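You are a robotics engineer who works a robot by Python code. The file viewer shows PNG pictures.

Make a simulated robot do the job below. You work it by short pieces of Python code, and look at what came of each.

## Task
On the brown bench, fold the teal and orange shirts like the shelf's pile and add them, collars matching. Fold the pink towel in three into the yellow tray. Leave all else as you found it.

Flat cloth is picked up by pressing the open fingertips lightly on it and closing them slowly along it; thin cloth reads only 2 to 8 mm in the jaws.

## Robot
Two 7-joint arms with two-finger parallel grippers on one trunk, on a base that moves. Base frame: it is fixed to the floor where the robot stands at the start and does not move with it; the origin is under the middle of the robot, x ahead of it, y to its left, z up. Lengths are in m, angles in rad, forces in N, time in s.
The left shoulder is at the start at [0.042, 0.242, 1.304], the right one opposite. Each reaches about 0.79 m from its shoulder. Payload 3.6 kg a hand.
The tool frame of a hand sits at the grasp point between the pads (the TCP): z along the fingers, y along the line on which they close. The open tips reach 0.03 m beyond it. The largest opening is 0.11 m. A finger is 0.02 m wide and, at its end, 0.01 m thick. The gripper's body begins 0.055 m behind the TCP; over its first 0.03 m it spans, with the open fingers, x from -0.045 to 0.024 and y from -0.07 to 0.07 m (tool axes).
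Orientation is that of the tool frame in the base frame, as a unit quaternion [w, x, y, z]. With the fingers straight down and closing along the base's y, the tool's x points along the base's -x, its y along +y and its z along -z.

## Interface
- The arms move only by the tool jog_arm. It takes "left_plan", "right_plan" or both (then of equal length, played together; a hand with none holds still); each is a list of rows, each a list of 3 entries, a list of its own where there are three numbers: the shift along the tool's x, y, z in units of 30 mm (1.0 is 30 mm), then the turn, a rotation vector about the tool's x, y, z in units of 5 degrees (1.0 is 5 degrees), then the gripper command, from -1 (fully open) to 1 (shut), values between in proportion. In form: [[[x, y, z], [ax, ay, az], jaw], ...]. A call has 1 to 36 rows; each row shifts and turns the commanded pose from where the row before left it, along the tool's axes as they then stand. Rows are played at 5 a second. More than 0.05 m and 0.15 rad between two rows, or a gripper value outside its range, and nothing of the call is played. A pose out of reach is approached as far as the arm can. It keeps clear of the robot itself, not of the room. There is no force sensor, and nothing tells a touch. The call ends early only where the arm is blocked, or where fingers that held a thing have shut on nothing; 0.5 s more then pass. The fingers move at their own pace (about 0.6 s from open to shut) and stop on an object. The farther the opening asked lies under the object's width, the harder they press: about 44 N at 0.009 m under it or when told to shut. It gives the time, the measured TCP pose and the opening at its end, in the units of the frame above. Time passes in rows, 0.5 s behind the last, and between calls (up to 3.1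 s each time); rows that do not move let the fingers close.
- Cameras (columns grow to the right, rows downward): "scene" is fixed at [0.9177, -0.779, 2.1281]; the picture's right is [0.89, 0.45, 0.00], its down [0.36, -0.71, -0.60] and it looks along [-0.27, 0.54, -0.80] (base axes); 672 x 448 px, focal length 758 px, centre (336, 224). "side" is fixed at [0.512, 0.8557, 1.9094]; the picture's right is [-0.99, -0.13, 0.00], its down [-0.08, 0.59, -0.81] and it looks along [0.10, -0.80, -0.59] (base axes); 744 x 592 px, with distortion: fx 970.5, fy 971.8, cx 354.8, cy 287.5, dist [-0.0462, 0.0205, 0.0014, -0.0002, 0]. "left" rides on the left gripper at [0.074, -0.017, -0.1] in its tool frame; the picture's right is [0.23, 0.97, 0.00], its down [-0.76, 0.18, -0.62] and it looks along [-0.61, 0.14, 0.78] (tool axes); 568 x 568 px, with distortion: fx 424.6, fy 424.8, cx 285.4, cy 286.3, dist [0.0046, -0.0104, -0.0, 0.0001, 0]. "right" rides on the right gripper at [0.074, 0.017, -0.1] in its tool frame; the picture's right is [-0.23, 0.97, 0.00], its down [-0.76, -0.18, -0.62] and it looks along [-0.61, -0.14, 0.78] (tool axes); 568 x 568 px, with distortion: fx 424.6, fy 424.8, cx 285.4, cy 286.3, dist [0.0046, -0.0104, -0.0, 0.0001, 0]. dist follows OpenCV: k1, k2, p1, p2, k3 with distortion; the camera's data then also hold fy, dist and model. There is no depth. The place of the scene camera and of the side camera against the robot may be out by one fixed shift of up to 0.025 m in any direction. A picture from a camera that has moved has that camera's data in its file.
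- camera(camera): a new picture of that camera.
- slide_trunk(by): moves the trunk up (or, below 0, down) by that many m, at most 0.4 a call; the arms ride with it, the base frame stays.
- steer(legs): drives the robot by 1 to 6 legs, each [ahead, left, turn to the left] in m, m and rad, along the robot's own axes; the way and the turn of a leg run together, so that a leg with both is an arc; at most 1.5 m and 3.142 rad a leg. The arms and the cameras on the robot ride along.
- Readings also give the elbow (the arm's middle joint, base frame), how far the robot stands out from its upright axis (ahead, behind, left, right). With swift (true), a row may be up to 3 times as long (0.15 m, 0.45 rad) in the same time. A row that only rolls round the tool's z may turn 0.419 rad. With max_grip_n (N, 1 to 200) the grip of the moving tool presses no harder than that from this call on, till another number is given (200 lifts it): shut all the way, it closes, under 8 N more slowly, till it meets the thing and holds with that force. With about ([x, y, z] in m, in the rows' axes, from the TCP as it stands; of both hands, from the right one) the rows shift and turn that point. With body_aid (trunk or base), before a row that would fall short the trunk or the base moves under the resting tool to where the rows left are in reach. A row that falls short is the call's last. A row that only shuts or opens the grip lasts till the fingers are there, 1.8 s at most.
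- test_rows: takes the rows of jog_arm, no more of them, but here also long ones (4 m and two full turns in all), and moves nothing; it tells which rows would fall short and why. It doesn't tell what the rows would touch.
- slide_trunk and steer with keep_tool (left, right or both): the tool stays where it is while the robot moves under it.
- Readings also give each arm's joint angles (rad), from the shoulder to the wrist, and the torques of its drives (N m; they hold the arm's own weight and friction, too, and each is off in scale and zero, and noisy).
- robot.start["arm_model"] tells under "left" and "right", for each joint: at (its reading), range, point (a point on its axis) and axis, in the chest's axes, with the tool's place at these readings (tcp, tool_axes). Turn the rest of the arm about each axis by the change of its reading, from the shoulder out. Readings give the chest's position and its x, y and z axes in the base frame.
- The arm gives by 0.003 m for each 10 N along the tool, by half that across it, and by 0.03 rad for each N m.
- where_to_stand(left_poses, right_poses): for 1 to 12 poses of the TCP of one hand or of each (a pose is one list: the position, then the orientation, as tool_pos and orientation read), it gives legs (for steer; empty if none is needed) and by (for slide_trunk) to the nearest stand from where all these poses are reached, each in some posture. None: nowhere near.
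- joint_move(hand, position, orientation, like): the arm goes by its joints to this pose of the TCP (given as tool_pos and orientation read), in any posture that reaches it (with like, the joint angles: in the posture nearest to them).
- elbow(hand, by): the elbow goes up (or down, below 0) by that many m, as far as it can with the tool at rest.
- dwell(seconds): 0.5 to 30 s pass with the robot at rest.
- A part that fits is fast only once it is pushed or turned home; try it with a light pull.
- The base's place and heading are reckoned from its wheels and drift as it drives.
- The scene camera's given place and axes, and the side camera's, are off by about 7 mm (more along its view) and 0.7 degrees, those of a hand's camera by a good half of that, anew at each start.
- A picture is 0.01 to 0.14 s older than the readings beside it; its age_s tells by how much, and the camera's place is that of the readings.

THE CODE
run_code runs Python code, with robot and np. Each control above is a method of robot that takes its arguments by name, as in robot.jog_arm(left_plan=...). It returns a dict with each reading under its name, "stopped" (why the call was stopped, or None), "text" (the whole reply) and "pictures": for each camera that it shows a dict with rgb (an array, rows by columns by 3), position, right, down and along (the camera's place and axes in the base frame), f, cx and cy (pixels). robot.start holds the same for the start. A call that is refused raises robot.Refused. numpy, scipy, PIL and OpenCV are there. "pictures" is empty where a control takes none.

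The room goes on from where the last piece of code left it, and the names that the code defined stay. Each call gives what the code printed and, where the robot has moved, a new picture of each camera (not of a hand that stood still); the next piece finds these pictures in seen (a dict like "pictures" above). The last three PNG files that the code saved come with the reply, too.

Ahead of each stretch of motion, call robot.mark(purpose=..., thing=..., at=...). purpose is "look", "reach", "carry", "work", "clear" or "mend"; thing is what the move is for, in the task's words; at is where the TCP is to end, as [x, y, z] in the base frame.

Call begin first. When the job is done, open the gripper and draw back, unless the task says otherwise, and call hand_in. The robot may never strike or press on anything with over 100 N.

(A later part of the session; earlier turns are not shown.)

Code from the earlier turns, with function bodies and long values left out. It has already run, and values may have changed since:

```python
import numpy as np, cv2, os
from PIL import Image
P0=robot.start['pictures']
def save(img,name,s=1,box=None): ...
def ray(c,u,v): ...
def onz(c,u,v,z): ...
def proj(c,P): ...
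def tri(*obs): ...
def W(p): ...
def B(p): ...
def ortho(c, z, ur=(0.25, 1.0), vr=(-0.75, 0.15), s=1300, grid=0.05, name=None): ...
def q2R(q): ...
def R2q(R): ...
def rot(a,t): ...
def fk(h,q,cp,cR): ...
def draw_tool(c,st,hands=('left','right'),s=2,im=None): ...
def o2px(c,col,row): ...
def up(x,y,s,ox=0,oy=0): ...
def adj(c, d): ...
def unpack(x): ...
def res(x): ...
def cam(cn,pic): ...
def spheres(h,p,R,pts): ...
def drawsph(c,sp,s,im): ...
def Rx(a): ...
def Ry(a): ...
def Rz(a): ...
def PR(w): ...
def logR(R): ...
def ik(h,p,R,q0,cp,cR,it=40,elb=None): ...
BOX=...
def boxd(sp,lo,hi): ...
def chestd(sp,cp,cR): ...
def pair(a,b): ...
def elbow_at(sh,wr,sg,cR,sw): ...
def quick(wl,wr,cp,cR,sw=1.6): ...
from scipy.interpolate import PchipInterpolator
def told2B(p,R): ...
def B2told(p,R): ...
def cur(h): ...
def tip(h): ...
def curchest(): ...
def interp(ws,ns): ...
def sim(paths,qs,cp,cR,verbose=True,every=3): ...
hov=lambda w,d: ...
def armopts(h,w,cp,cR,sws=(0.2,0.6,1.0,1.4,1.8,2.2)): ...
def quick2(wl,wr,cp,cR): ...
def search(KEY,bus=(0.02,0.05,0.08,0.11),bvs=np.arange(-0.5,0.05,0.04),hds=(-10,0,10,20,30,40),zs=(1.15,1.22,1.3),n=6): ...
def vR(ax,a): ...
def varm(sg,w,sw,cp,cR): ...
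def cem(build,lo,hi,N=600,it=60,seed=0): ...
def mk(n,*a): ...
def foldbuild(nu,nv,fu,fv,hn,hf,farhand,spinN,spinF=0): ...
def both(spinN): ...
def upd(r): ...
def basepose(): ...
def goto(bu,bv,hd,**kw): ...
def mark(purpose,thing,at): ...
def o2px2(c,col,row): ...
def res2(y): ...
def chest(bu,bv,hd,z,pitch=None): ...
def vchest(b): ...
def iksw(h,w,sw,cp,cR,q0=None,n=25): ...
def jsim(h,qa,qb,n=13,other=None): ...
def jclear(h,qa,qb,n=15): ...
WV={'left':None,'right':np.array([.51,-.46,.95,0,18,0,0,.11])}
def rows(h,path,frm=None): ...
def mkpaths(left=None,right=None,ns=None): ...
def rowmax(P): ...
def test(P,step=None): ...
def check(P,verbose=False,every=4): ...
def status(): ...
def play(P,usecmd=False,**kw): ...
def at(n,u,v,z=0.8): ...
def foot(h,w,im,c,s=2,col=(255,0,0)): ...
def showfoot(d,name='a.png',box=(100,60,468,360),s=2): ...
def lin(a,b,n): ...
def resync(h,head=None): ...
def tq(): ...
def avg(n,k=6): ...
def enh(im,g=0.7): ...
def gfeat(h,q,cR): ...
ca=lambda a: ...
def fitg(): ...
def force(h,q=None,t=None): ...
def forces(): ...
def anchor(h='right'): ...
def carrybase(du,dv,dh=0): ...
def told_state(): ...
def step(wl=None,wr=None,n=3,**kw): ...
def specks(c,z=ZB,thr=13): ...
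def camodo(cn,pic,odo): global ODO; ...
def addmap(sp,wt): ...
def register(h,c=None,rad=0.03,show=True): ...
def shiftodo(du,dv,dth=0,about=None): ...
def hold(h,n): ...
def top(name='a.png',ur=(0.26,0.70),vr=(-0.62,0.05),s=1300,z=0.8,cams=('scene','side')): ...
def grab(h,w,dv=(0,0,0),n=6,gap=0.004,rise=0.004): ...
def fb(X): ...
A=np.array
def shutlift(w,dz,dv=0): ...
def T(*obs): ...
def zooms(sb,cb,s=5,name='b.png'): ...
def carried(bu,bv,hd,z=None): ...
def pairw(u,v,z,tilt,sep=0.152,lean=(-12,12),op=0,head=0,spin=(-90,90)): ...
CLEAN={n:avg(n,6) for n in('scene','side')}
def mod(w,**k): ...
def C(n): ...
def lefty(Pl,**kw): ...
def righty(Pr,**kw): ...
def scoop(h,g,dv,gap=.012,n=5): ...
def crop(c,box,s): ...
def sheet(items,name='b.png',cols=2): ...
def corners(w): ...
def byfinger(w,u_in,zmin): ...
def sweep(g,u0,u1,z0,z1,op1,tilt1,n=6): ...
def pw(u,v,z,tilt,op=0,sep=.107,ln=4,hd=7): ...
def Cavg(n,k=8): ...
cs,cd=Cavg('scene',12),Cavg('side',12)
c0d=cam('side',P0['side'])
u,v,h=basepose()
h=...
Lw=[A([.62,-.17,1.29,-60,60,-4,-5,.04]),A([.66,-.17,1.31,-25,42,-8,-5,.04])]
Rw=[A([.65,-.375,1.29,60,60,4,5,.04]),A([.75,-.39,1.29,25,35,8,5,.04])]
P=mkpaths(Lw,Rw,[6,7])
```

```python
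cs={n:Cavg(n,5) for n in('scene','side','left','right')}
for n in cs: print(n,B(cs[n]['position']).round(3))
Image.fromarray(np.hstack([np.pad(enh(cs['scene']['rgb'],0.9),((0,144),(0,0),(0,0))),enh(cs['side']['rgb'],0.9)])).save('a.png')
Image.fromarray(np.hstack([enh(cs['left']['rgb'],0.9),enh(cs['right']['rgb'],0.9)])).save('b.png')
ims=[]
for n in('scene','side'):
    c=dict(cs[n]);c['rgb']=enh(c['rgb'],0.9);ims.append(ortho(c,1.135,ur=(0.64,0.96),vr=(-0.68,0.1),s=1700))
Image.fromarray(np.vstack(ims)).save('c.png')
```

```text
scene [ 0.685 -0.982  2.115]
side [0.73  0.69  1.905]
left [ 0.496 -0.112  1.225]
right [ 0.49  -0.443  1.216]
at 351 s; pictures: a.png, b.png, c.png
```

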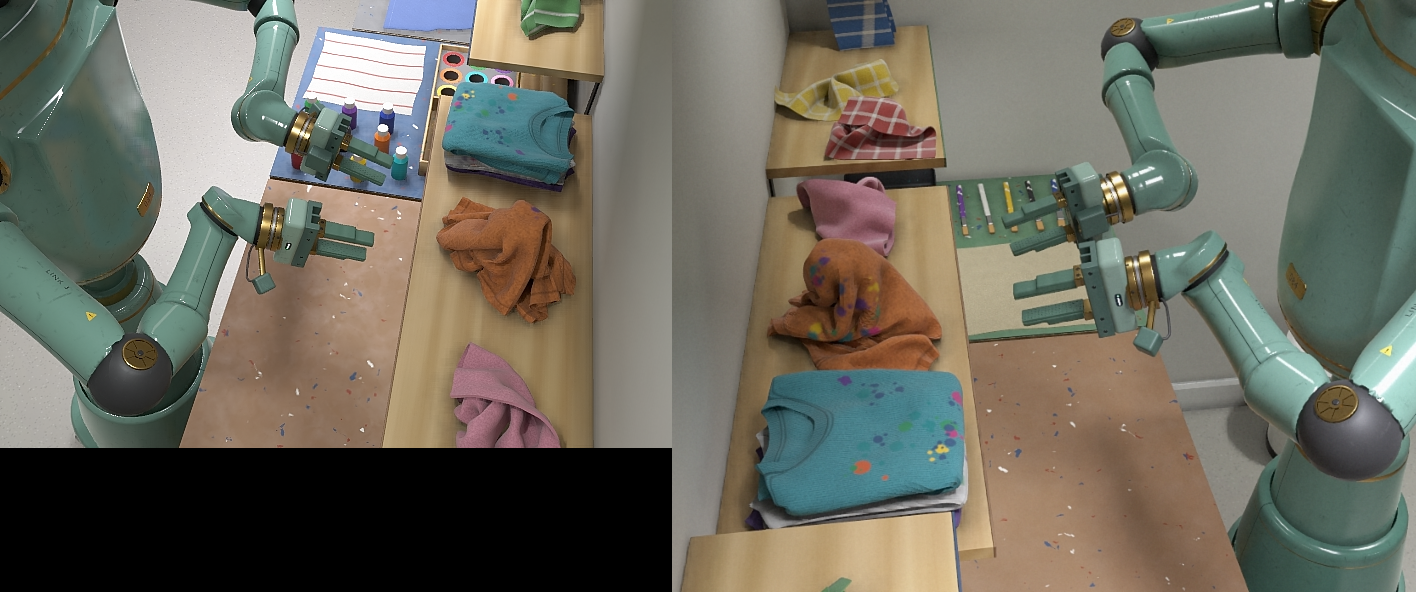

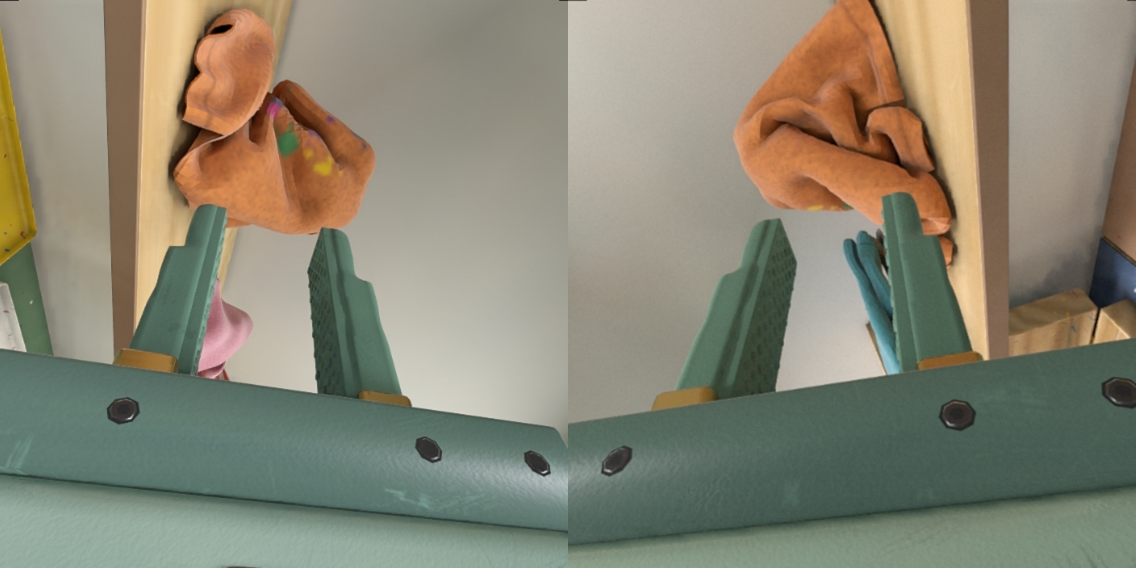

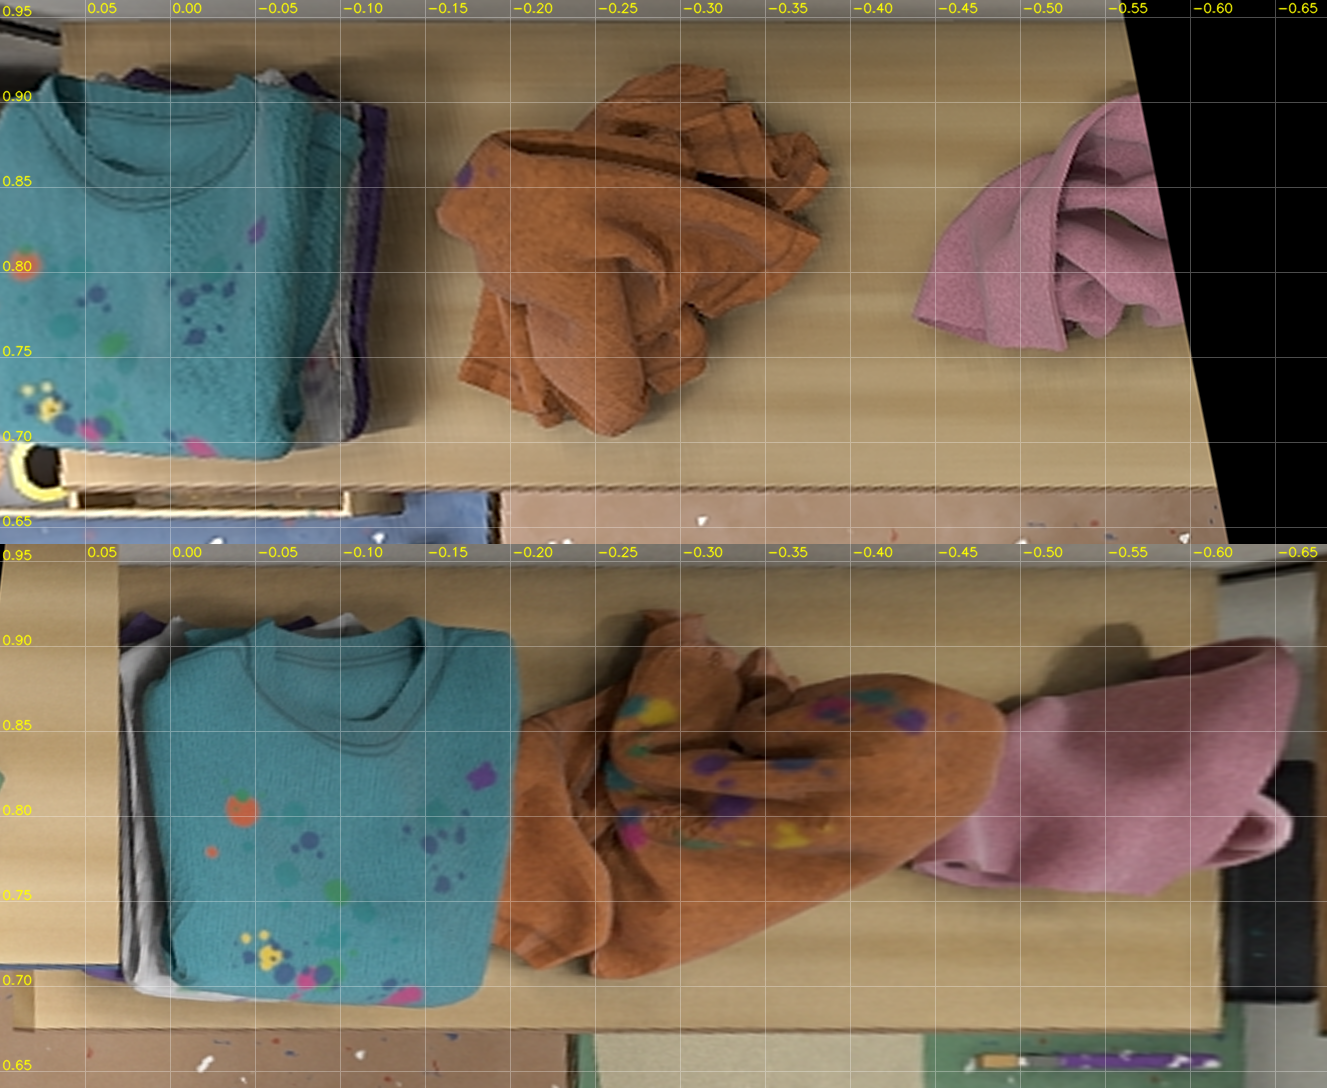

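```python
cs={n:Cavg(n,10) for n in('scene','side','left','right')}
sheet([(cs['scene'],(425,185,590,335),6)],'a.png',1)
sheet([(cs['right'],(150,0,400,270),4)],'b.png',1)
sheet([(cs['left'],(160,0,390,240),3.5),(cs['side'],(85,225,285,380),4.5)],'c.png',2)
```

```text
at 351 s; pictures: a.png, b.png, c.png
```

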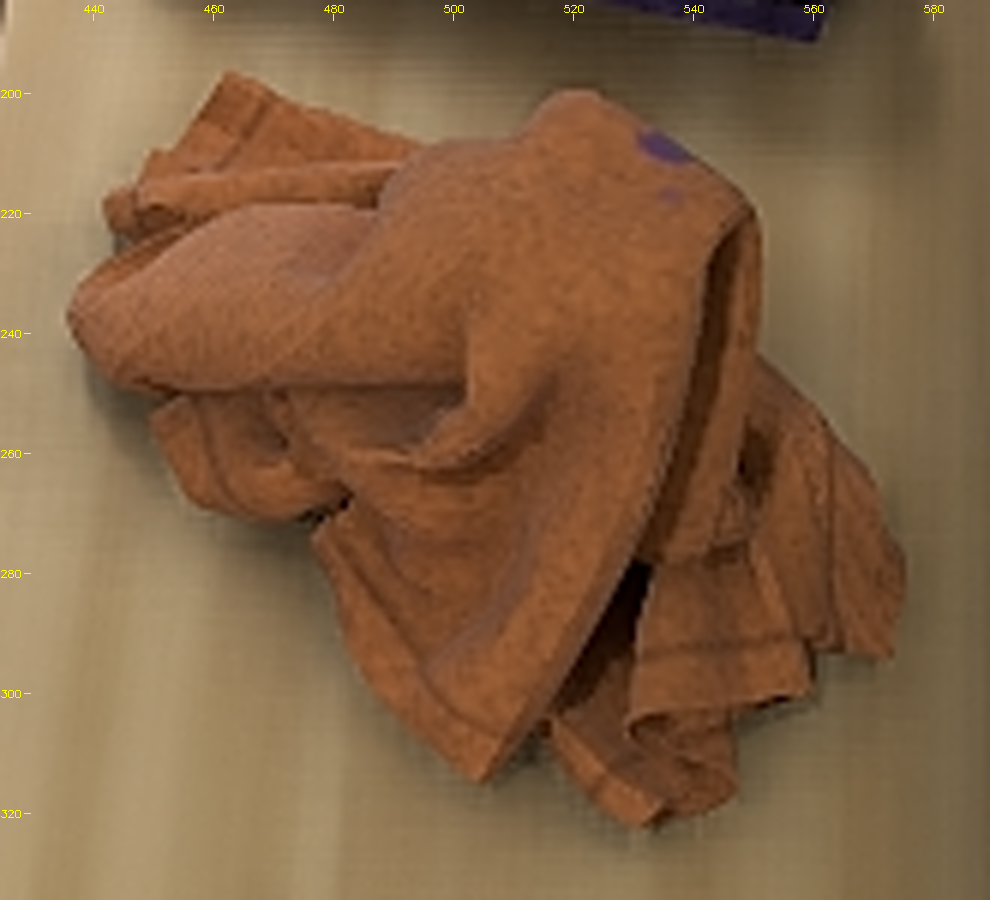

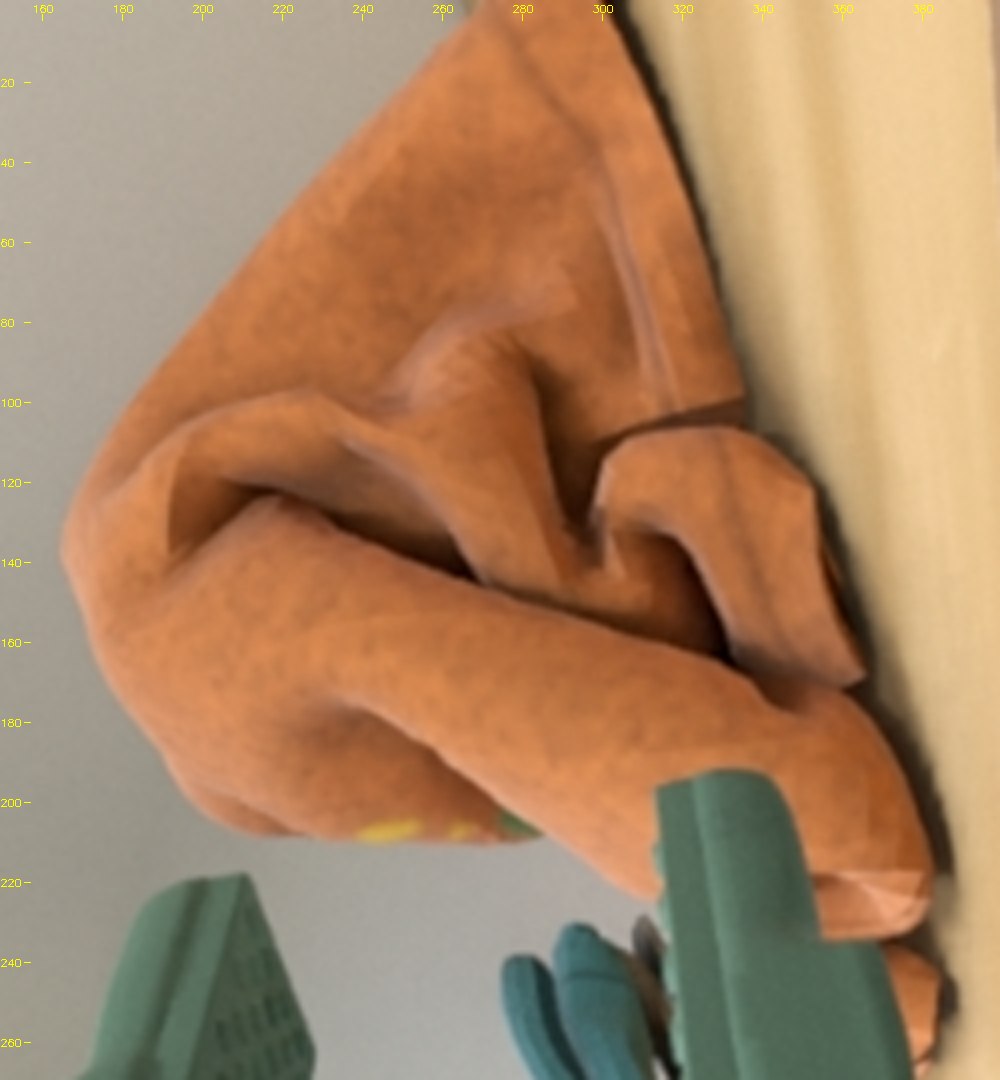

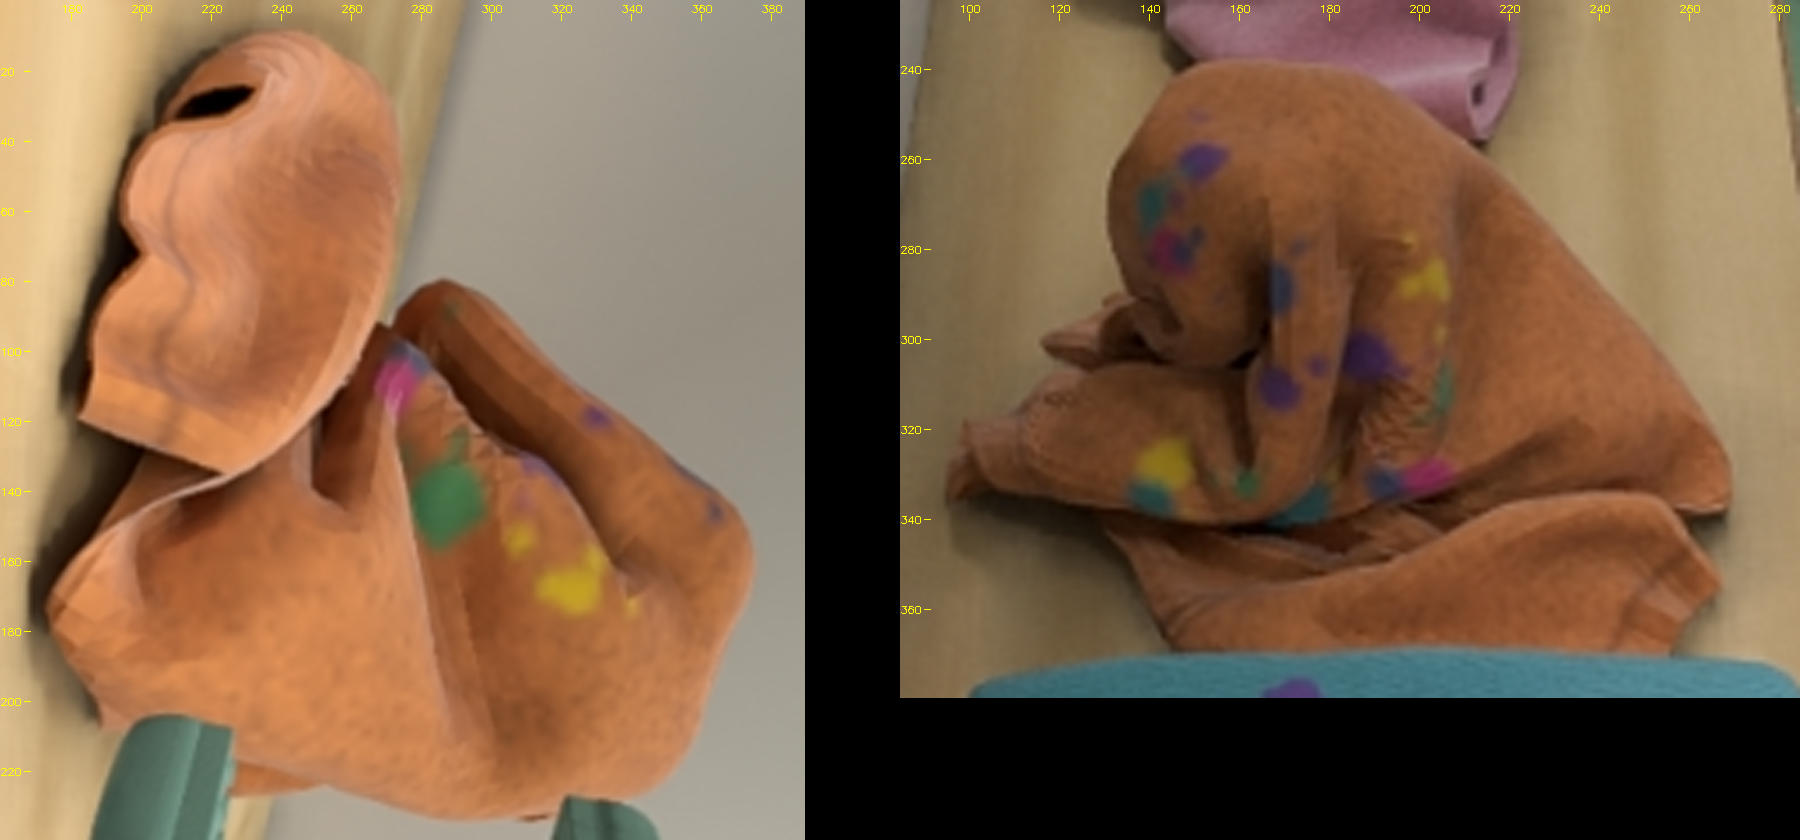

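```python
print(BOX)
print([j['range'] for j in robot.start['arm_model']['right']['joints']] if 'joints' in robot.start['arm_model']['right'] else robot.start['arm_model']['right'])
def camof(h,w):
    p,R=PR(w);sg=1 if h=='left' else -1
    c=dict(C(h));c['position']=W(p+R@A([.074,-.017*sg,-.1]))
    c['right']=W(R@A([.23*sg,.97,0]));c['down']=W(R@A([-.76,.18*sg,-.62]));c['along']=W(R@A([-.61,.14*sg,.78]));return c
pts=A([[.904,-.325,1.135],[.82,-.38,1.13],[.774,-.318,1.13],[.733,-.288,1.13],[.861,-.384,1.13]])
for w in([.75,-.39,1.29,25,35,8,5,.04],[.77,-.37,1.28,0,15,0,0,.04],[.78,-.38,1.26,20,15,10,0,.04],[.78,-.38,1.26,45,15,10,0,.05]):
    print(w,proj(camof('right',A(w,float)),W(pts)).round().tolist())
    P=mkpaths(None,[A(w,float)],[14]);check(P,True,20);print(rowmax(P))
```

```text
{'shelf': ([0.673, -0.635, 1.104], [0.95, 0.078, 1.127]), 'shelfL': ([0.712, 0.09, 1.183], [0.97, 0.8, 1.207]), 'shelfR': ([0.66, -1.4, 1.17], [0.96, -0.64, 1.215]), 'wall': ([0.943, -2, 0], [2, 2, 3]), 'bench': ([0.313, -1.4, 0.76], [0.93, 0.8, 0.797]), 'paintbox': ([0.66, 0.12, 0.79], [0.95, 0.5, 0.99]), 'tray': ([0.79, -0.64, 0.79], [0.93, -0.3, 0.825]), 'bottles': ([0.35, 0.13, 0.79], [0.65, 0.33, 0.88])}
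{'at': array([-0.14347,  2.35742,  0.78016,  1.94081, -1.35891,  2.01708, -3.0079 ]), 'range': array([[-1.15192,  2.96706],
       [-0.40143,  2.56563],
       [-2.56563,  2.56563],
       [ 0.03491,  2.51327],
       [-2.86234,  2.86234],
       [-2.86234,  2.86234],
       [-3.00197,  3.00197]]), 'point': array([[ 0.0194, -0.1736,  0.0002],
       [ 0.0194, -0.2416,  0.0002],
       [ 0.0289, -0.3077,  0.0658],
       [ 0.0735, -0.4474,  0.2303],
       [ 0.1476, -0.3951,  0.2636],
       [ 0.2818, -0.2541,  0.2853],
       [ 0.2849, -0.2543,  0.2303]]), 'axis': array([[ 0.        , -1.        ,  0.0001    ],
       [-0.9897808 ,  0.        ,  0.14259723],
       [ 0.10099798, -0.70618585,  0.70078596],
       [-0.62470352,  0.50320283,  0.59710336],
       [ 0.68541662,  0.71971745,  0.11050268],
       [-0.0876974 ,  0.85647464, -0.50868494],
       [ 0.05689858, -0.00309992, -0.99837515]]), 'slides': [False, False, False, False, False, False, False], 'tcp': array([ 0.2926, -0.2547,  0.0956]), 'tool_axes': array([[-0.9984, -0.0013, -0.0569],
       [-0.0011,  1.    , -0.0032],
       [ 0.0569, -0.0031, -0.9984]])}
[0.75, -0.39, 1.29, 25, 35, 8, 5, 0.04] [[311.0, 134.0], [268.0, 31.0], [396.0, -15.0], [494.0, -79.0], [250.0, 79.0]]
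0  r q[ 1.3  0.5 -1.8  2.1  0.3 -1.7  0.8] e0.000 el[ 0.39 -0.67  1.33] d0.36
13  r q[ 1.5  0.4 -1.3  1.2  1.5 -1.5  0.8] e0.000 el[ 0.42 -0.62  1.42] d0.52
close: {'pair': (0.058, 0)}
{'right': (np.float64(0.02), np.float64(0.149))}
[0.77, -0.37, 1.28, 0, 15, 0, 0, 0.04] [[368.0, 200.0], [275.0, 119.0], [363.0, 18.0], [420.0, -92.0], [283.0, 169.0]]
0  r q[ 1.3  0.5 -1.8  2.1  0.4 -1.7  0.8] e0.000 el[ 0.39 -0.67  1.33] d0.36
13  r q[ 1.5 -0.1 -0.6  0.4  1.1 -2.   1. ] e0.029 el[ 0.42 -0.47  1.43] d0.60
close: {'pair': (0.058, 0), ('right', 'err'): (0.029, 13)}
{'right': (np.float64(0.022), np.float64(0.206))}
[0.78, -0.38, 1.26, 20, 15, 10, 0, 0.04] [[315.0, 220.0], [248.0, 116.0], [366.0, 41.0], [448.0, -45.0], [240.0, 171.0]]
0  r q[ 1.3  0.5 -1.8  2.1  0.4 -1.7  0.8] e0.000 el[ 0.39 -0.67  1.33] d0.36
13  r q[ 1.5 -0.  -0.7  0.5  1.3 -1.8  0.6] e0.024 el[ 0.43 -0.5   1.41] d0.60
close: {'pair': (0.058, 0), ('right', 'err'): (0.024, 13)}
{'right': (np.float64(0.022), np.float64(0.184))}
[0.78, -0.38, 1.26, 45, 15, 10, 0, 0.05] [[264.0, 221.0], [249.0, 98.0], [382.0, 84.0], [475.0, 48.0], [215.0, 146.0]]
0  r q[ 1.3  0.5 -1.8  2.1  0.4 -1.7  0.8] e0.000 el[ 0.39 -0.67  1.33] d0.36
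13  r q[ 1.5 -0.  -0.8  0.5  1.4 -1.8  0.2] e0.023 el[ 0.43 -0.5   1.42] d0.60
close: {'pair': (0.058, 0), ('right', 'err'): (0.023, 13)}
{'right': (np.float64(0.022), np.float64(0.15))}
at 351 s; pictures: none, as the robot has not moved
```

```python
for w in([.745,-.42,1.25,70,35,0,25,.04],[.745,-.42,1.25,45,35,5,20,.04],[.75,-.42,1.26,30,35,5,20,.04],[.75,-.43,1.24,60,38,0,35,.04]):
    w=A(w,float);c=camof('right',w)
    print(w,B(c['position']).round(2),proj(c,W(pts)).round().tolist())
    P=mkpaths(None,[w],[10]);check(P,True,20);print(rowmax(P))
```

```text
[ 0.745 -0.42   1.25  70.    35.     0.    25.     0.04 ] [ 0.67 -0.52  1.33] [[211.0, 167.0], [289.0, 112.0], [364.0, 200.0], [421.0, 243.0], [235.0, 100.0]]
0  r q[ 1.3  0.5 -1.8  2.1  0.4 -1.7  0.8] e0.000 el[ 0.39 -0.67  1.34] d0.36
9  r q[ 1.8  0.5 -1.9  1.3  1.8 -1.  -0.5] e0.000 el[ 0.4  -0.65  1.47] d0.52
close: {'pair': (0.061, 0)}
{'right': (np.float64(0.026), np.float64(0.115))}
[ 0.745 -0.42   1.25  45.    35.     5.    20.     0.04 ] [ 0.64 -0.51  1.32] [[260.0, 189.0], [288.0, 106.0], [404.0, 143.0], [488.0, 151.0], [242.0, 124.0]]
0  r q[ 1.3  0.5 -1.8  2.1  0.4 -1.7  0.8] e0.000 el[ 0.38 -0.67  1.34] d0.36
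9  r q[ 1.7  0.5 -1.7  1.3  1.7 -1.1  0. ] e0.000 el[ 0.4  -0.66  1.44] d0.52
close: {'pair': (0.061, 0)}
{'right': (np.float64(0.026), np.float64(0.151))}
[ 0.75 -0.42  1.26 30.   35.    5.   20.    0.04] [ 0.63 -0.49  1.32] [[291.0, 180.0], [294.0, 87.0], [421.0, 91.0], [515.0, 75.0], [256.0, 119.0]]
0  r q[ 1.3  0.5 -1.8  2.1  0.4 -1.7  0.8] e0.000 el[ 0.38 -0.67  1.34] d0.36
9  r q[ 1.6  0.5 -1.6  1.2  1.7 -1.2  0.3] e0.000 el[ 0.41 -0.65  1.44] d0.52
close: {'pair': (0.061, 0)}
{'right': (np.float64(0.027), np.float64(0.179))}
[ 0.75 -0.43  1.24 60.   38.    0.   35.    0.04] [ 0.68 -0.54  1.31] [[209.0, 159.0], [287.0, 110.0], [366.0, 194.0], [423.0, 234.0], [230.0, 96.0]]
0  r q[ 1.3  0.5 -1.8  2.1  0.3 -1.7  0.8] e0.000 el[ 0.38 -0.67  1.34] d0.36
9  r q[ 1.8  0.5 -2.   1.2  2.  -0.8 -0.8] e0.000 el[ 0.4  -0.66  1.47] d0.52
close: {'pair': (0.062, 0)}
{'right': (np.float64(0.027), np.float64(0.12))}
at 351 s; pictures: none, as the robot has not moved
```

```python
w=A([.745,-.425,1.235,68,40,0,32,.04],float)
P=mkpaths(None,[w],[9]);check(P,True,20);print(rowmax(P));test(P)
mark('reach','orange shirt',[.79,-.35,1.15])
r=play(P)
c1=Cavg('right',6);sheet([(c1,(100,0,500,330),3)],'a.png',1)
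```

```text
0  r q[ 1.3  0.5 -1.8  2.1  0.3 -1.7  0.8] e0.000 el[ 0.39 -0.67  1.34] d0.36
8  r q[ 1.8  0.5 -2.1  1.3  1.9 -0.7 -0.7] e0.000 el[ 0.4  -0.66  1.48] d0.51
close: {'pair': (0.062, 0)}
{'right': (np.float64(0.029), np.float64(0.121))}
test (step 1): every row is in reach {'right': (np.float64(0.029), np.float64(0.121))}
left tip [ 0.6154 -0.212   1.2115] err mm [-0.1 -0.9  0.7] deg [ 0.  -0.1 -0.1] grip 0.0328 elbow [0.35 0.1  1.28] q [1.03, 0.6, -1.51, 2.09, 0.2, -1.6, 0.49]
right tip [ 0.7445 -0.4254  1.2358] err mm [-0.6 -0.6  0.6] deg [ 0.3 -0.4 -0. ] grip 0.0392 elbow [ 0.4  -0.67  1.47] q [1.81, 0.52, -2.01, 1.33, 1.83, -0.71, -0.71]
t 353.1 chest [ 0.097 -0.292  1.423]
at 353 s; pictures: scene, right, side, a.png
```

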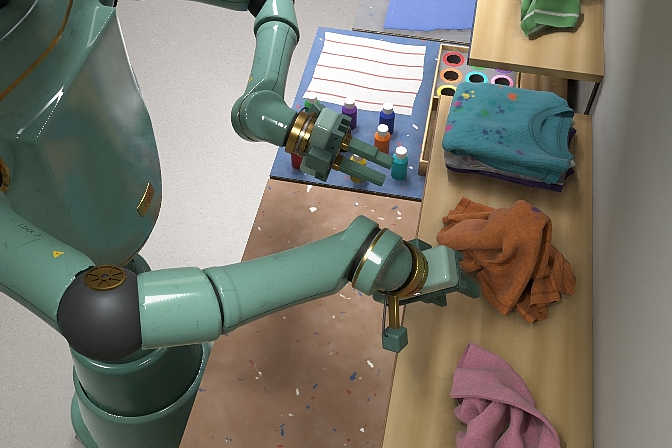

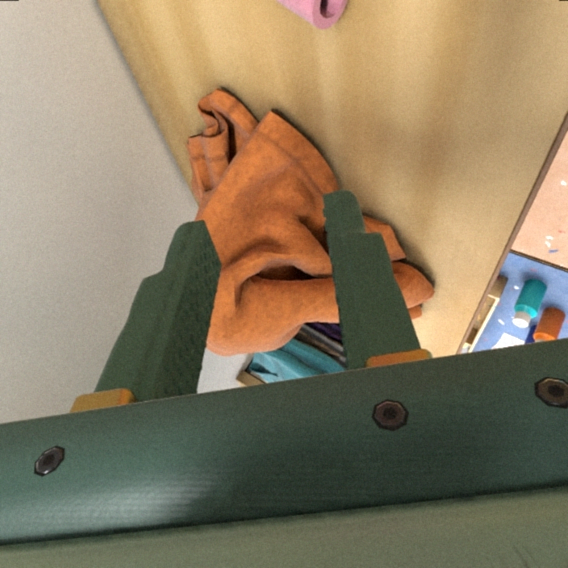

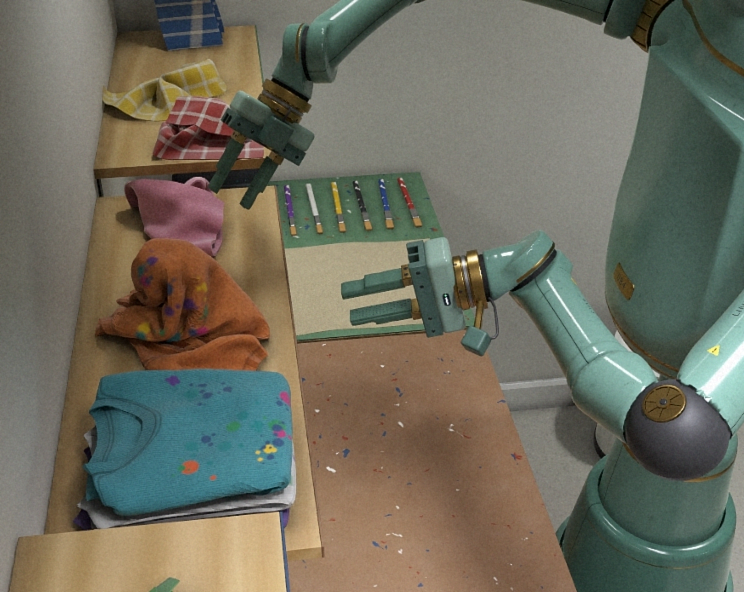

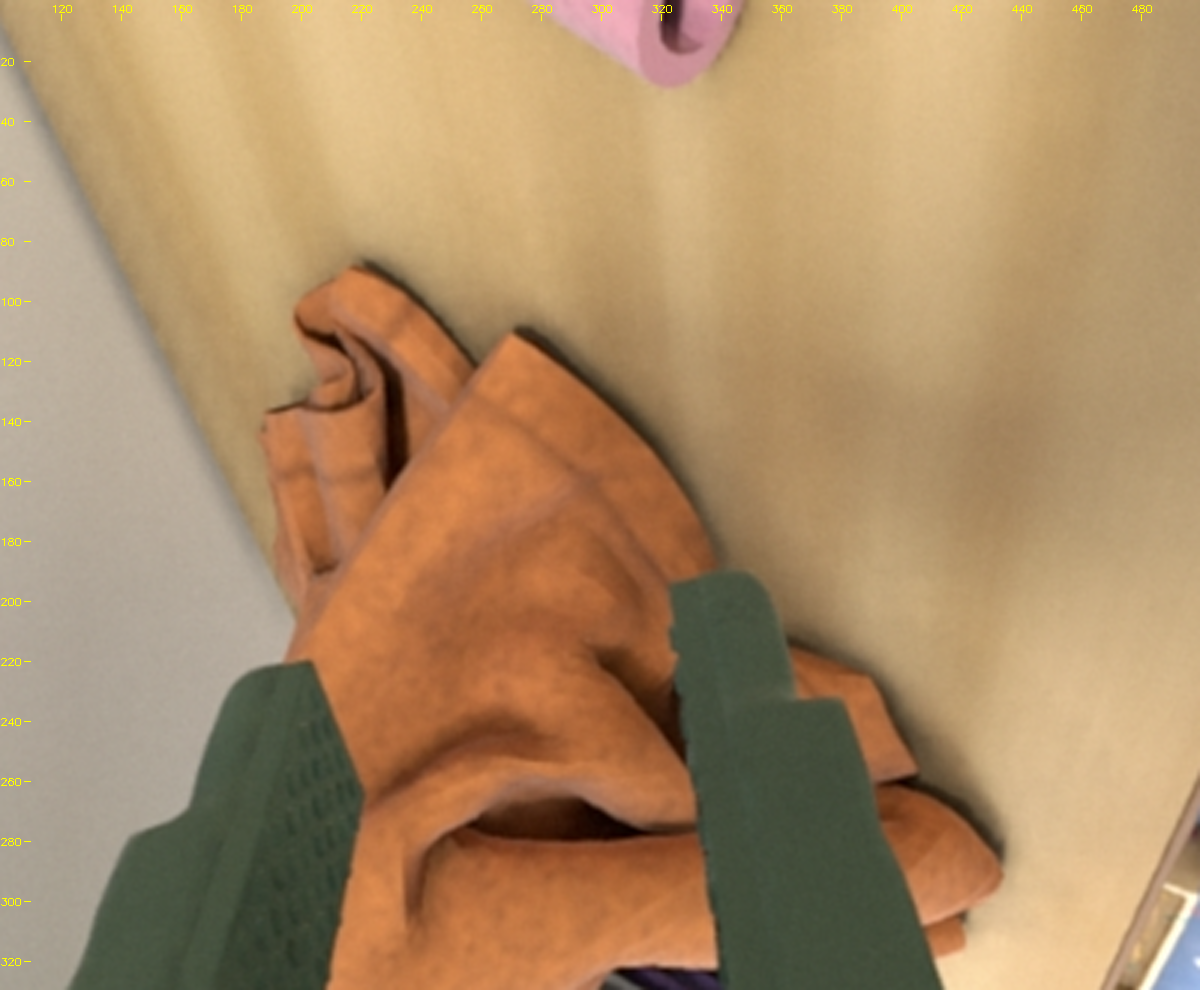

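```python
sc=Cavg('scene',8);c0=cs['right']
print('tip',T((c1,270.5,111),(sc,505,314.5)))
print('stitch at fold',T((c1,254,131),(sc,509,306.5)),T((c1,254,131),(sc,509,306.5),(c0,273,3)))
print('stitch kink',T((c1,295,162),(sc,495,297)),T((c1,295,162),(sc,495,297),(c0,298,40)))
print('flap near end',T((c0,335,100),(sc,477,274.5)))
print('far piece tip',T((c1,218,89),(sc,532,322)))
print('far piece2',T((c1,188,138),(sc,559,298)))
print('near piece',T((c1,389,225),(c0,352,122),(sc,457,268)),T((c1,405,257),(c0,365,168),(sc,450,256)))
for x,y in[(270.5,111),(295,128),(315,150),(337,185)]: print(x,y,B(onz(c1,x,y,1.129)).round(3),B(onz(c1,x,y,1.135)).round(3))
sheet([(sc,(460,230,590,335),6),(c1,(170,70,350,230),4)],'a.png',2)
```

```text
tip (array([ 0.821, -0.378,  1.131]), [0.0006, 0.0006])
stitch at fold (array([ 0.824, -0.374,  1.146]), [0.0002, 0.0002]) (array([ 0.825, -0.371,  1.145]), [0.0012, 0.0013, 0.0022])
stitch kink (array([ 0.802, -0.356,  1.142]), [0.0022, 0.0022]) (array([ 0.803, -0.351,  1.138]), [0.0009, 0.0042, 0.0033])
flap near end (array([ 0.774, -0.314,  1.13 ]), [0.0016, 0.0016])
far piece tip (array([ 0.861, -0.382,  1.129]), [0.0004, 0.0004])
far piece2 (array([ 0.898, -0.34 ,  1.14 ]), [0.0003, 0.0003])
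near piece (array([ 0.742, -0.31 ,  1.131]), [0.0009, 0.001, 0.0009]) (array([ 0.728, -0.286,  1.132]), [0.0016, 0.0031, 0.0046])
270.5 111 [ 0.823 -0.376  1.129] [ 0.818 -0.381  1.135]
295 128 [ 0.807 -0.368  1.129] [ 0.802 -0.374  1.135]
315 150 [ 0.794 -0.355  1.129] [ 0.79  -0.361  1.135]
337 185 [ 0.78  -0.33   1.129] [ 0.776 -0.337  1.135]
at 353 s; pictures: a.png
```

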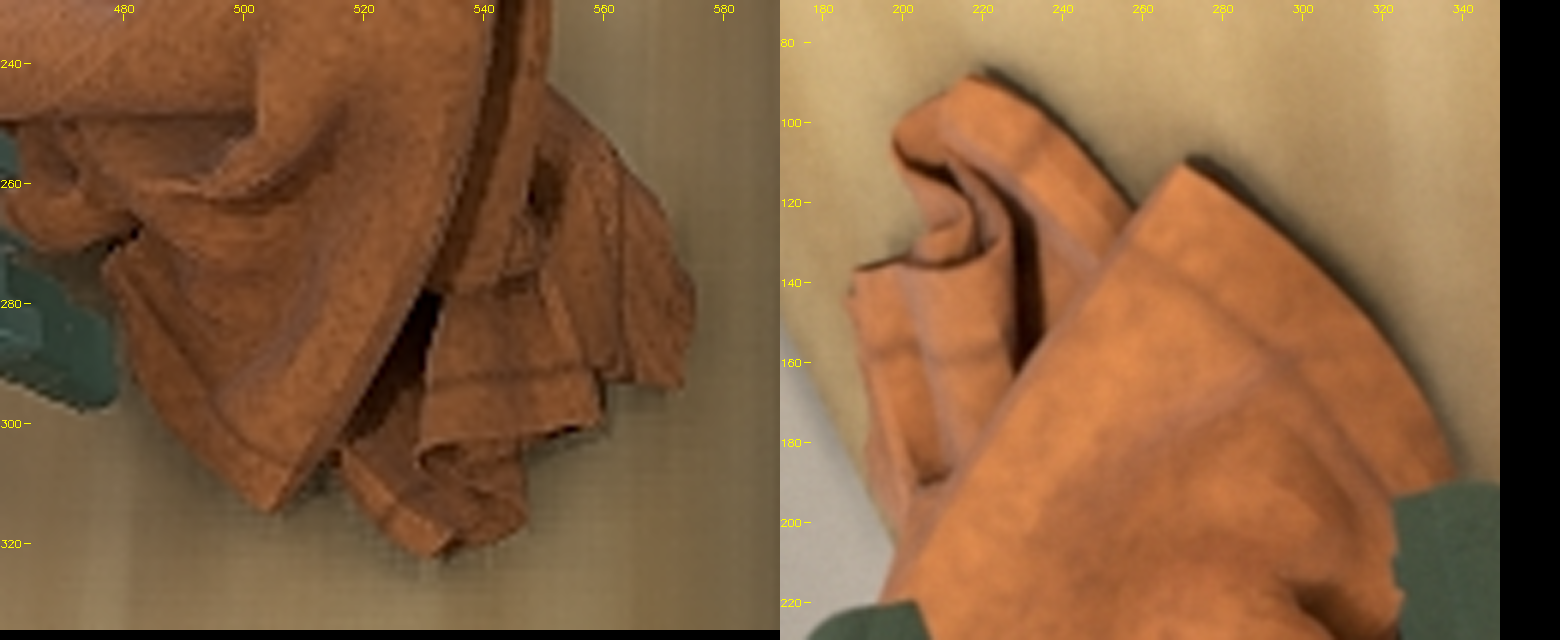

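```python
def curve3(ca,pa,cb,pb,n=60):
    """for each point pa in ca, the best match on the polyline pb in cb"""
    pb=A(pb,float);t=np.linspace(0,len(pb)-1,n*len(pb));q=np.stack([np.interp(t,np.arange(len(pb)),pb[:,k]) for k in(0,1)],1);out=[]
    for x,y in pa:
        rs=[tri((ca,x,y),(cb,a,b)) for a,b in q[::4]];i=int(np.argmin([r[1][0] for r in rs]));out.append(B(rs[i][0]));print((x,y),q[::4][i].round(),B(rs[i][0]).round(3),rs[i][1])
    return A(out)
rid=[(254,131),(241,148),(228,168),(212,190),(197,217)]
curve3(c1,rid,c0,[(273,2),(240,40),(215,68),(185,100),(168,125)])
curve3(c1,rid,sc,[(505,314),(511,305),(520,292),(530,275),(537,255),(540,235)]);
```

```text
(254, 131) [273.   2.] [ 0.827 -0.37   1.144] [0.0012, 0.0012]
(241, 148) [262.  14.] [ 0.832 -0.364  1.154] [0.0003, 0.0003]
(228, 168) [248.  30.] [ 0.836 -0.357  1.166] [0.0004, 0.0004]
(212, 190) [234.  46.] [ 0.842 -0.349  1.179] [0.0003, 0.0003]
(197, 217) [216.  67.] [ 0.844 -0.34   1.197] [0.0002, 0.0002]
(254, 131) [510. 306.] [ 0.826 -0.372  1.145] [0.0, 0.0]
(241, 148) [515. 300.] [ 0.83  -0.366  1.155] [0.0, 0.0]
(228, 168) [520. 292.] [ 0.836 -0.358  1.166] [0.0002, 0.0002]
(212, 190) [526. 282.] [ 0.841 -0.35   1.18 ] [0.0002, 0.0002]
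(197, 217) [531. 271.] [ 0.845 -0.34   1.197] [0.0003, 0.0003]
at 353 s; pictures: none, as the robot has not moved
```

```python
g=A([.822,-.361,1.1425,0,44,12,8,.058],float)
p,R=PR(g);print('t',R[:,2].round(2),'y',R[:,1].round(2));print({k:v.round(3).tolist() for k,v in corners(g).items()})
pre=g.copy();pre[:3]-=0.05*R[:,2]
P=mkpaths(None,[mod(pre,spin=8),g],[9,4]);check(P,True,3);print(rowmax(P));test(P)
showfoot({'right':g},box=(100,0,468,300),s=3)
```

```text
t [ 0.67  0.24 -0.7 ] y [-0.14  0.97  0.21]
{'low': [[0.833, -0.39, 1.143], [0.834, -0.397, 1.142], [0.819, -0.389, 1.13], [0.82, -0.396, 1.128]], 'up': [[0.825, -0.333, 1.155], [0.824, -0.326, 1.157], [0.811, -0.332, 1.142], [0.81, -0.325, 1.143]]}
0  r q[ 1.8  0.5 -2.   1.3  1.8 -0.7 -0.7] e0.000 el[ 0.4  -0.66  1.47] d0.51
3  r q[ 1.8  0.4 -2.1  1.3  1.7 -0.6 -0. ] e0.000 el[ 0.41 -0.64  1.48] d0.52
6  r q[ 1.8  0.3 -2.2  1.2  1.5 -0.5  0.9] e0.000 el[ 0.42 -0.6   1.47] d0.53
9  r q[ 1.7  0.2 -2.2  1.   1.6 -0.5  1.1] e0.000 el[ 0.43 -0.57  1.44] d0.56
12  r q[ 1.5  0.1 -2.1  0.7  1.8 -0.5  0.9] e0.000 el[ 0.43 -0.53  1.39] d0.59
close: {('right', 'shelf'): (0.04, 12)}
{'right': (np.float64(0.017), np.float64(0.238))}
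test (step 1): every row is in reach {'right': (np.float64(0.017), np.float64(0.238))}
at 353 s; pictures: scene, side, a.png
```

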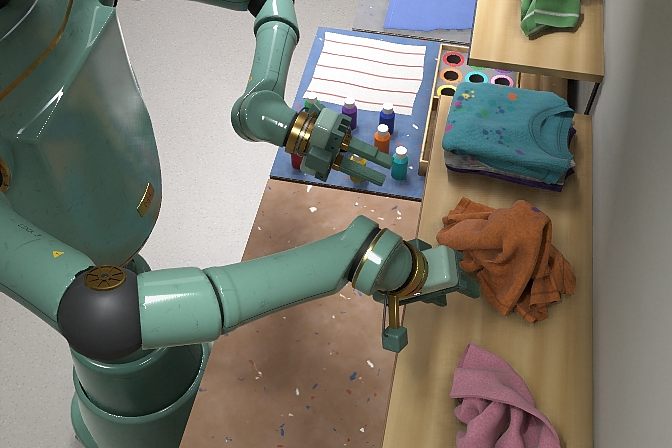

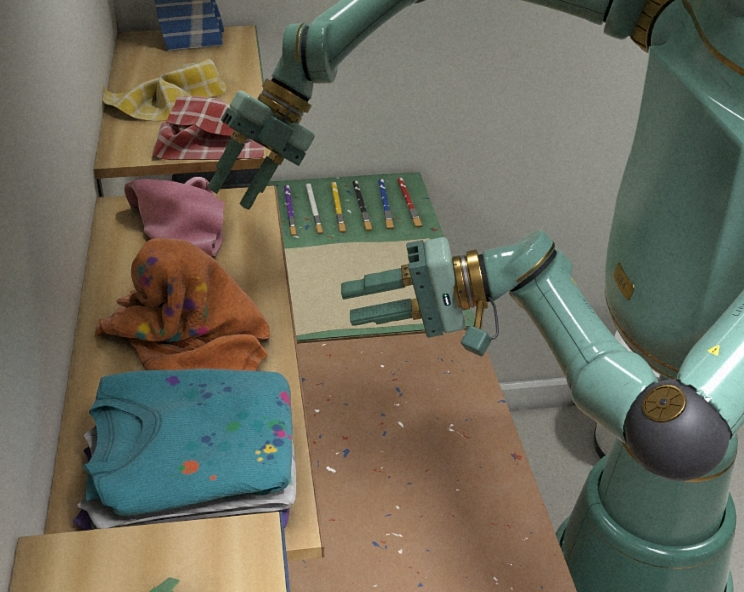

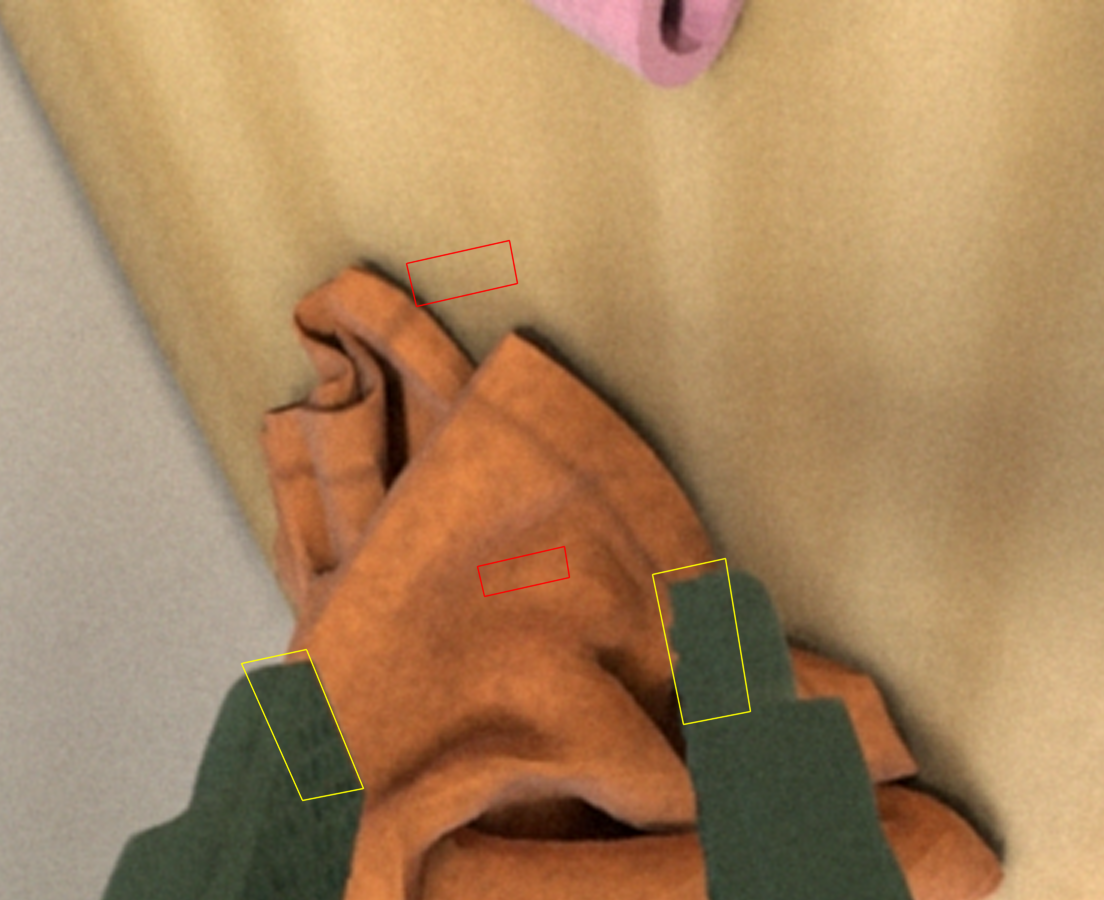

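```python
P=mkpaths(None,[mod(pre,spin=6),g],[14,4])
Pr=np.vstack([P['right'],grab('right',g,(0.001,0.002,-.005),n=6,gap=.008,rise=.002)])
Pr=np.vstack([Pr,Pr[-1:]])
P={'right':Pr};check(P);print(rowmax(P))
assert rowmax(P)['right'][1]<=.15
mark('reach','orange shirt',PR(g)[0])
r=play(P,usecmd=True);forces()
```

```text
close: {('right', 'shelf'): (0.035, 23)}
{'right': (np.float64(0.017), np.float64(0.156))}
Traceback (most recent call last):
  File "code198", line 5, in <module>
    assert rowmax(P)['right'][1]<=.15
           ^^^^^^^^^^^^^^^^^^^^^^^^^^
AssertionError
at 353 s; pictures: none, as the robot has not moved
```

```python
P=mkpaths(None,[mod(pre,spin=10,head=11),g],[13,4])
Pr=np.vstack([P['right'],grab('right',g,(0.001,0.002,-.005),n=6,gap=.008,rise=.002)])
Pr=np.vstack([Pr,Pr[-1:]])
P={'right':Pr};check(P);print(rowmax(P))
assert rowmax(P)['right'][1]<=.15
mark('reach','orange shirt',PR(g)[0])
r=play(P,usecmd=True);forces()
```

```text
close: {('right', 'shelf'): (0.035, 22)}
{'right': (np.float64(0.017), np.float64(0.151))}
Traceback (most recent call last):
  File "code199", line 5, in <module>
    assert rowmax(P)['right'][1]<=.15
           ^^^^^^^^^^^^^^^^^^^^^^^^^^
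AssertionError
at 353 s; pictures: none, as the robot has not moved
```

```python
def flow(left=None,right=None,vmax=.03,wmax=.135,ramp=2,endslow=None):
    """smooth path through waypoints, rows spaced by length and turn"""
    H={h:np.array([WV[h]]+[A(w,float) for w in ws]) for h,ws in(('left',left),('right',right)) if ws is not None}
    def dist(a,b):
        pa,Ra=PR(a);pb,Rb=PR(b);return max(np.linalg.norm(pa-pb)/vmax,np.linalg.norm(logR(Rb@Ra.T))/wmax)
    m=len(next(iter(H.values())))
    t=np.r_[0,np.cumsum([max(1e-3,max(dist(H[h][i],H[h][i+1]) for h in H)) for i in range(m-1)])]
    f={h:PchipInterpolator(t,H[h],axis=0) for h in H};tt=np.linspace(0,t[-1],200);dn={h:f[h](tt) for h in H}
    s=np.r_[0,np.cumsum([max(dist(dn[h][i],dn[h][i+1]) for h in H)+1e-9 for i in range(199)])]
    e=ramp if endslow is None else endslow
    for n in range(1,400):
        k=np.arange(1,n+1);sp=np.minimum(1,np.minimum(k/(ramp+1),(n+1-k)/(e+1)))
        if sp.sum()>=s[-1]: break
    ts=np.interp(np.cumsum(sp)/sp.sum()*s[-1],s,tt)
    return {h:f[h](ts) for h in H}
P=flow(None,[mod(pre,spin=10,head=11),g],vmax=.02,ramp=1,endslow=3)
Pr=np.vstack([P['right'],grab('right',g,(0.001,0.002,-.005),n=6,gap=.008,rise=.002)])
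Pr=np.vstack([Pr,Pr[-1:]])
P={'right':Pr};check(P);print(len(Pr),rowmax(P))
assert rowmax(P)['right'][1]<=.15
mark('reach','orange shirt',PR(g)[0])
r=play(P,usecmd=True);forces()
```

```text
close: {('right', 'shelf'): (0.035, 21)}
24 {'right': (np.float64(0.019), np.float64(0.126))}
left tip [ 0.6154 -0.212   1.2112] err mm [-0.1 -0.9  0.5] deg [ 0.2  0.  -0.1] grip 0.0328 elbow [0.35 0.1  1.28] q [1.03, 0.6, -1.51, 2.09, 0.2, -1.6, 0.49]
right tip [ 0.8229 -0.3598  1.1395] err mm [-0.1 -0.9 -0. ] deg [0.2 0.  0. ] grip 0.0036 elbow [ 0.43 -0.53  1.38] q [1.5, 0.08, -2.03, 0.66, 1.72, -0.53, 0.84]
t 366.7 chest [ 0.097 -0.292  1.424]
F left [-4.3  1.2 -1.5] right [-4.1 -1.5  1.6]
at 367 s; pictures: scene, right, side
```

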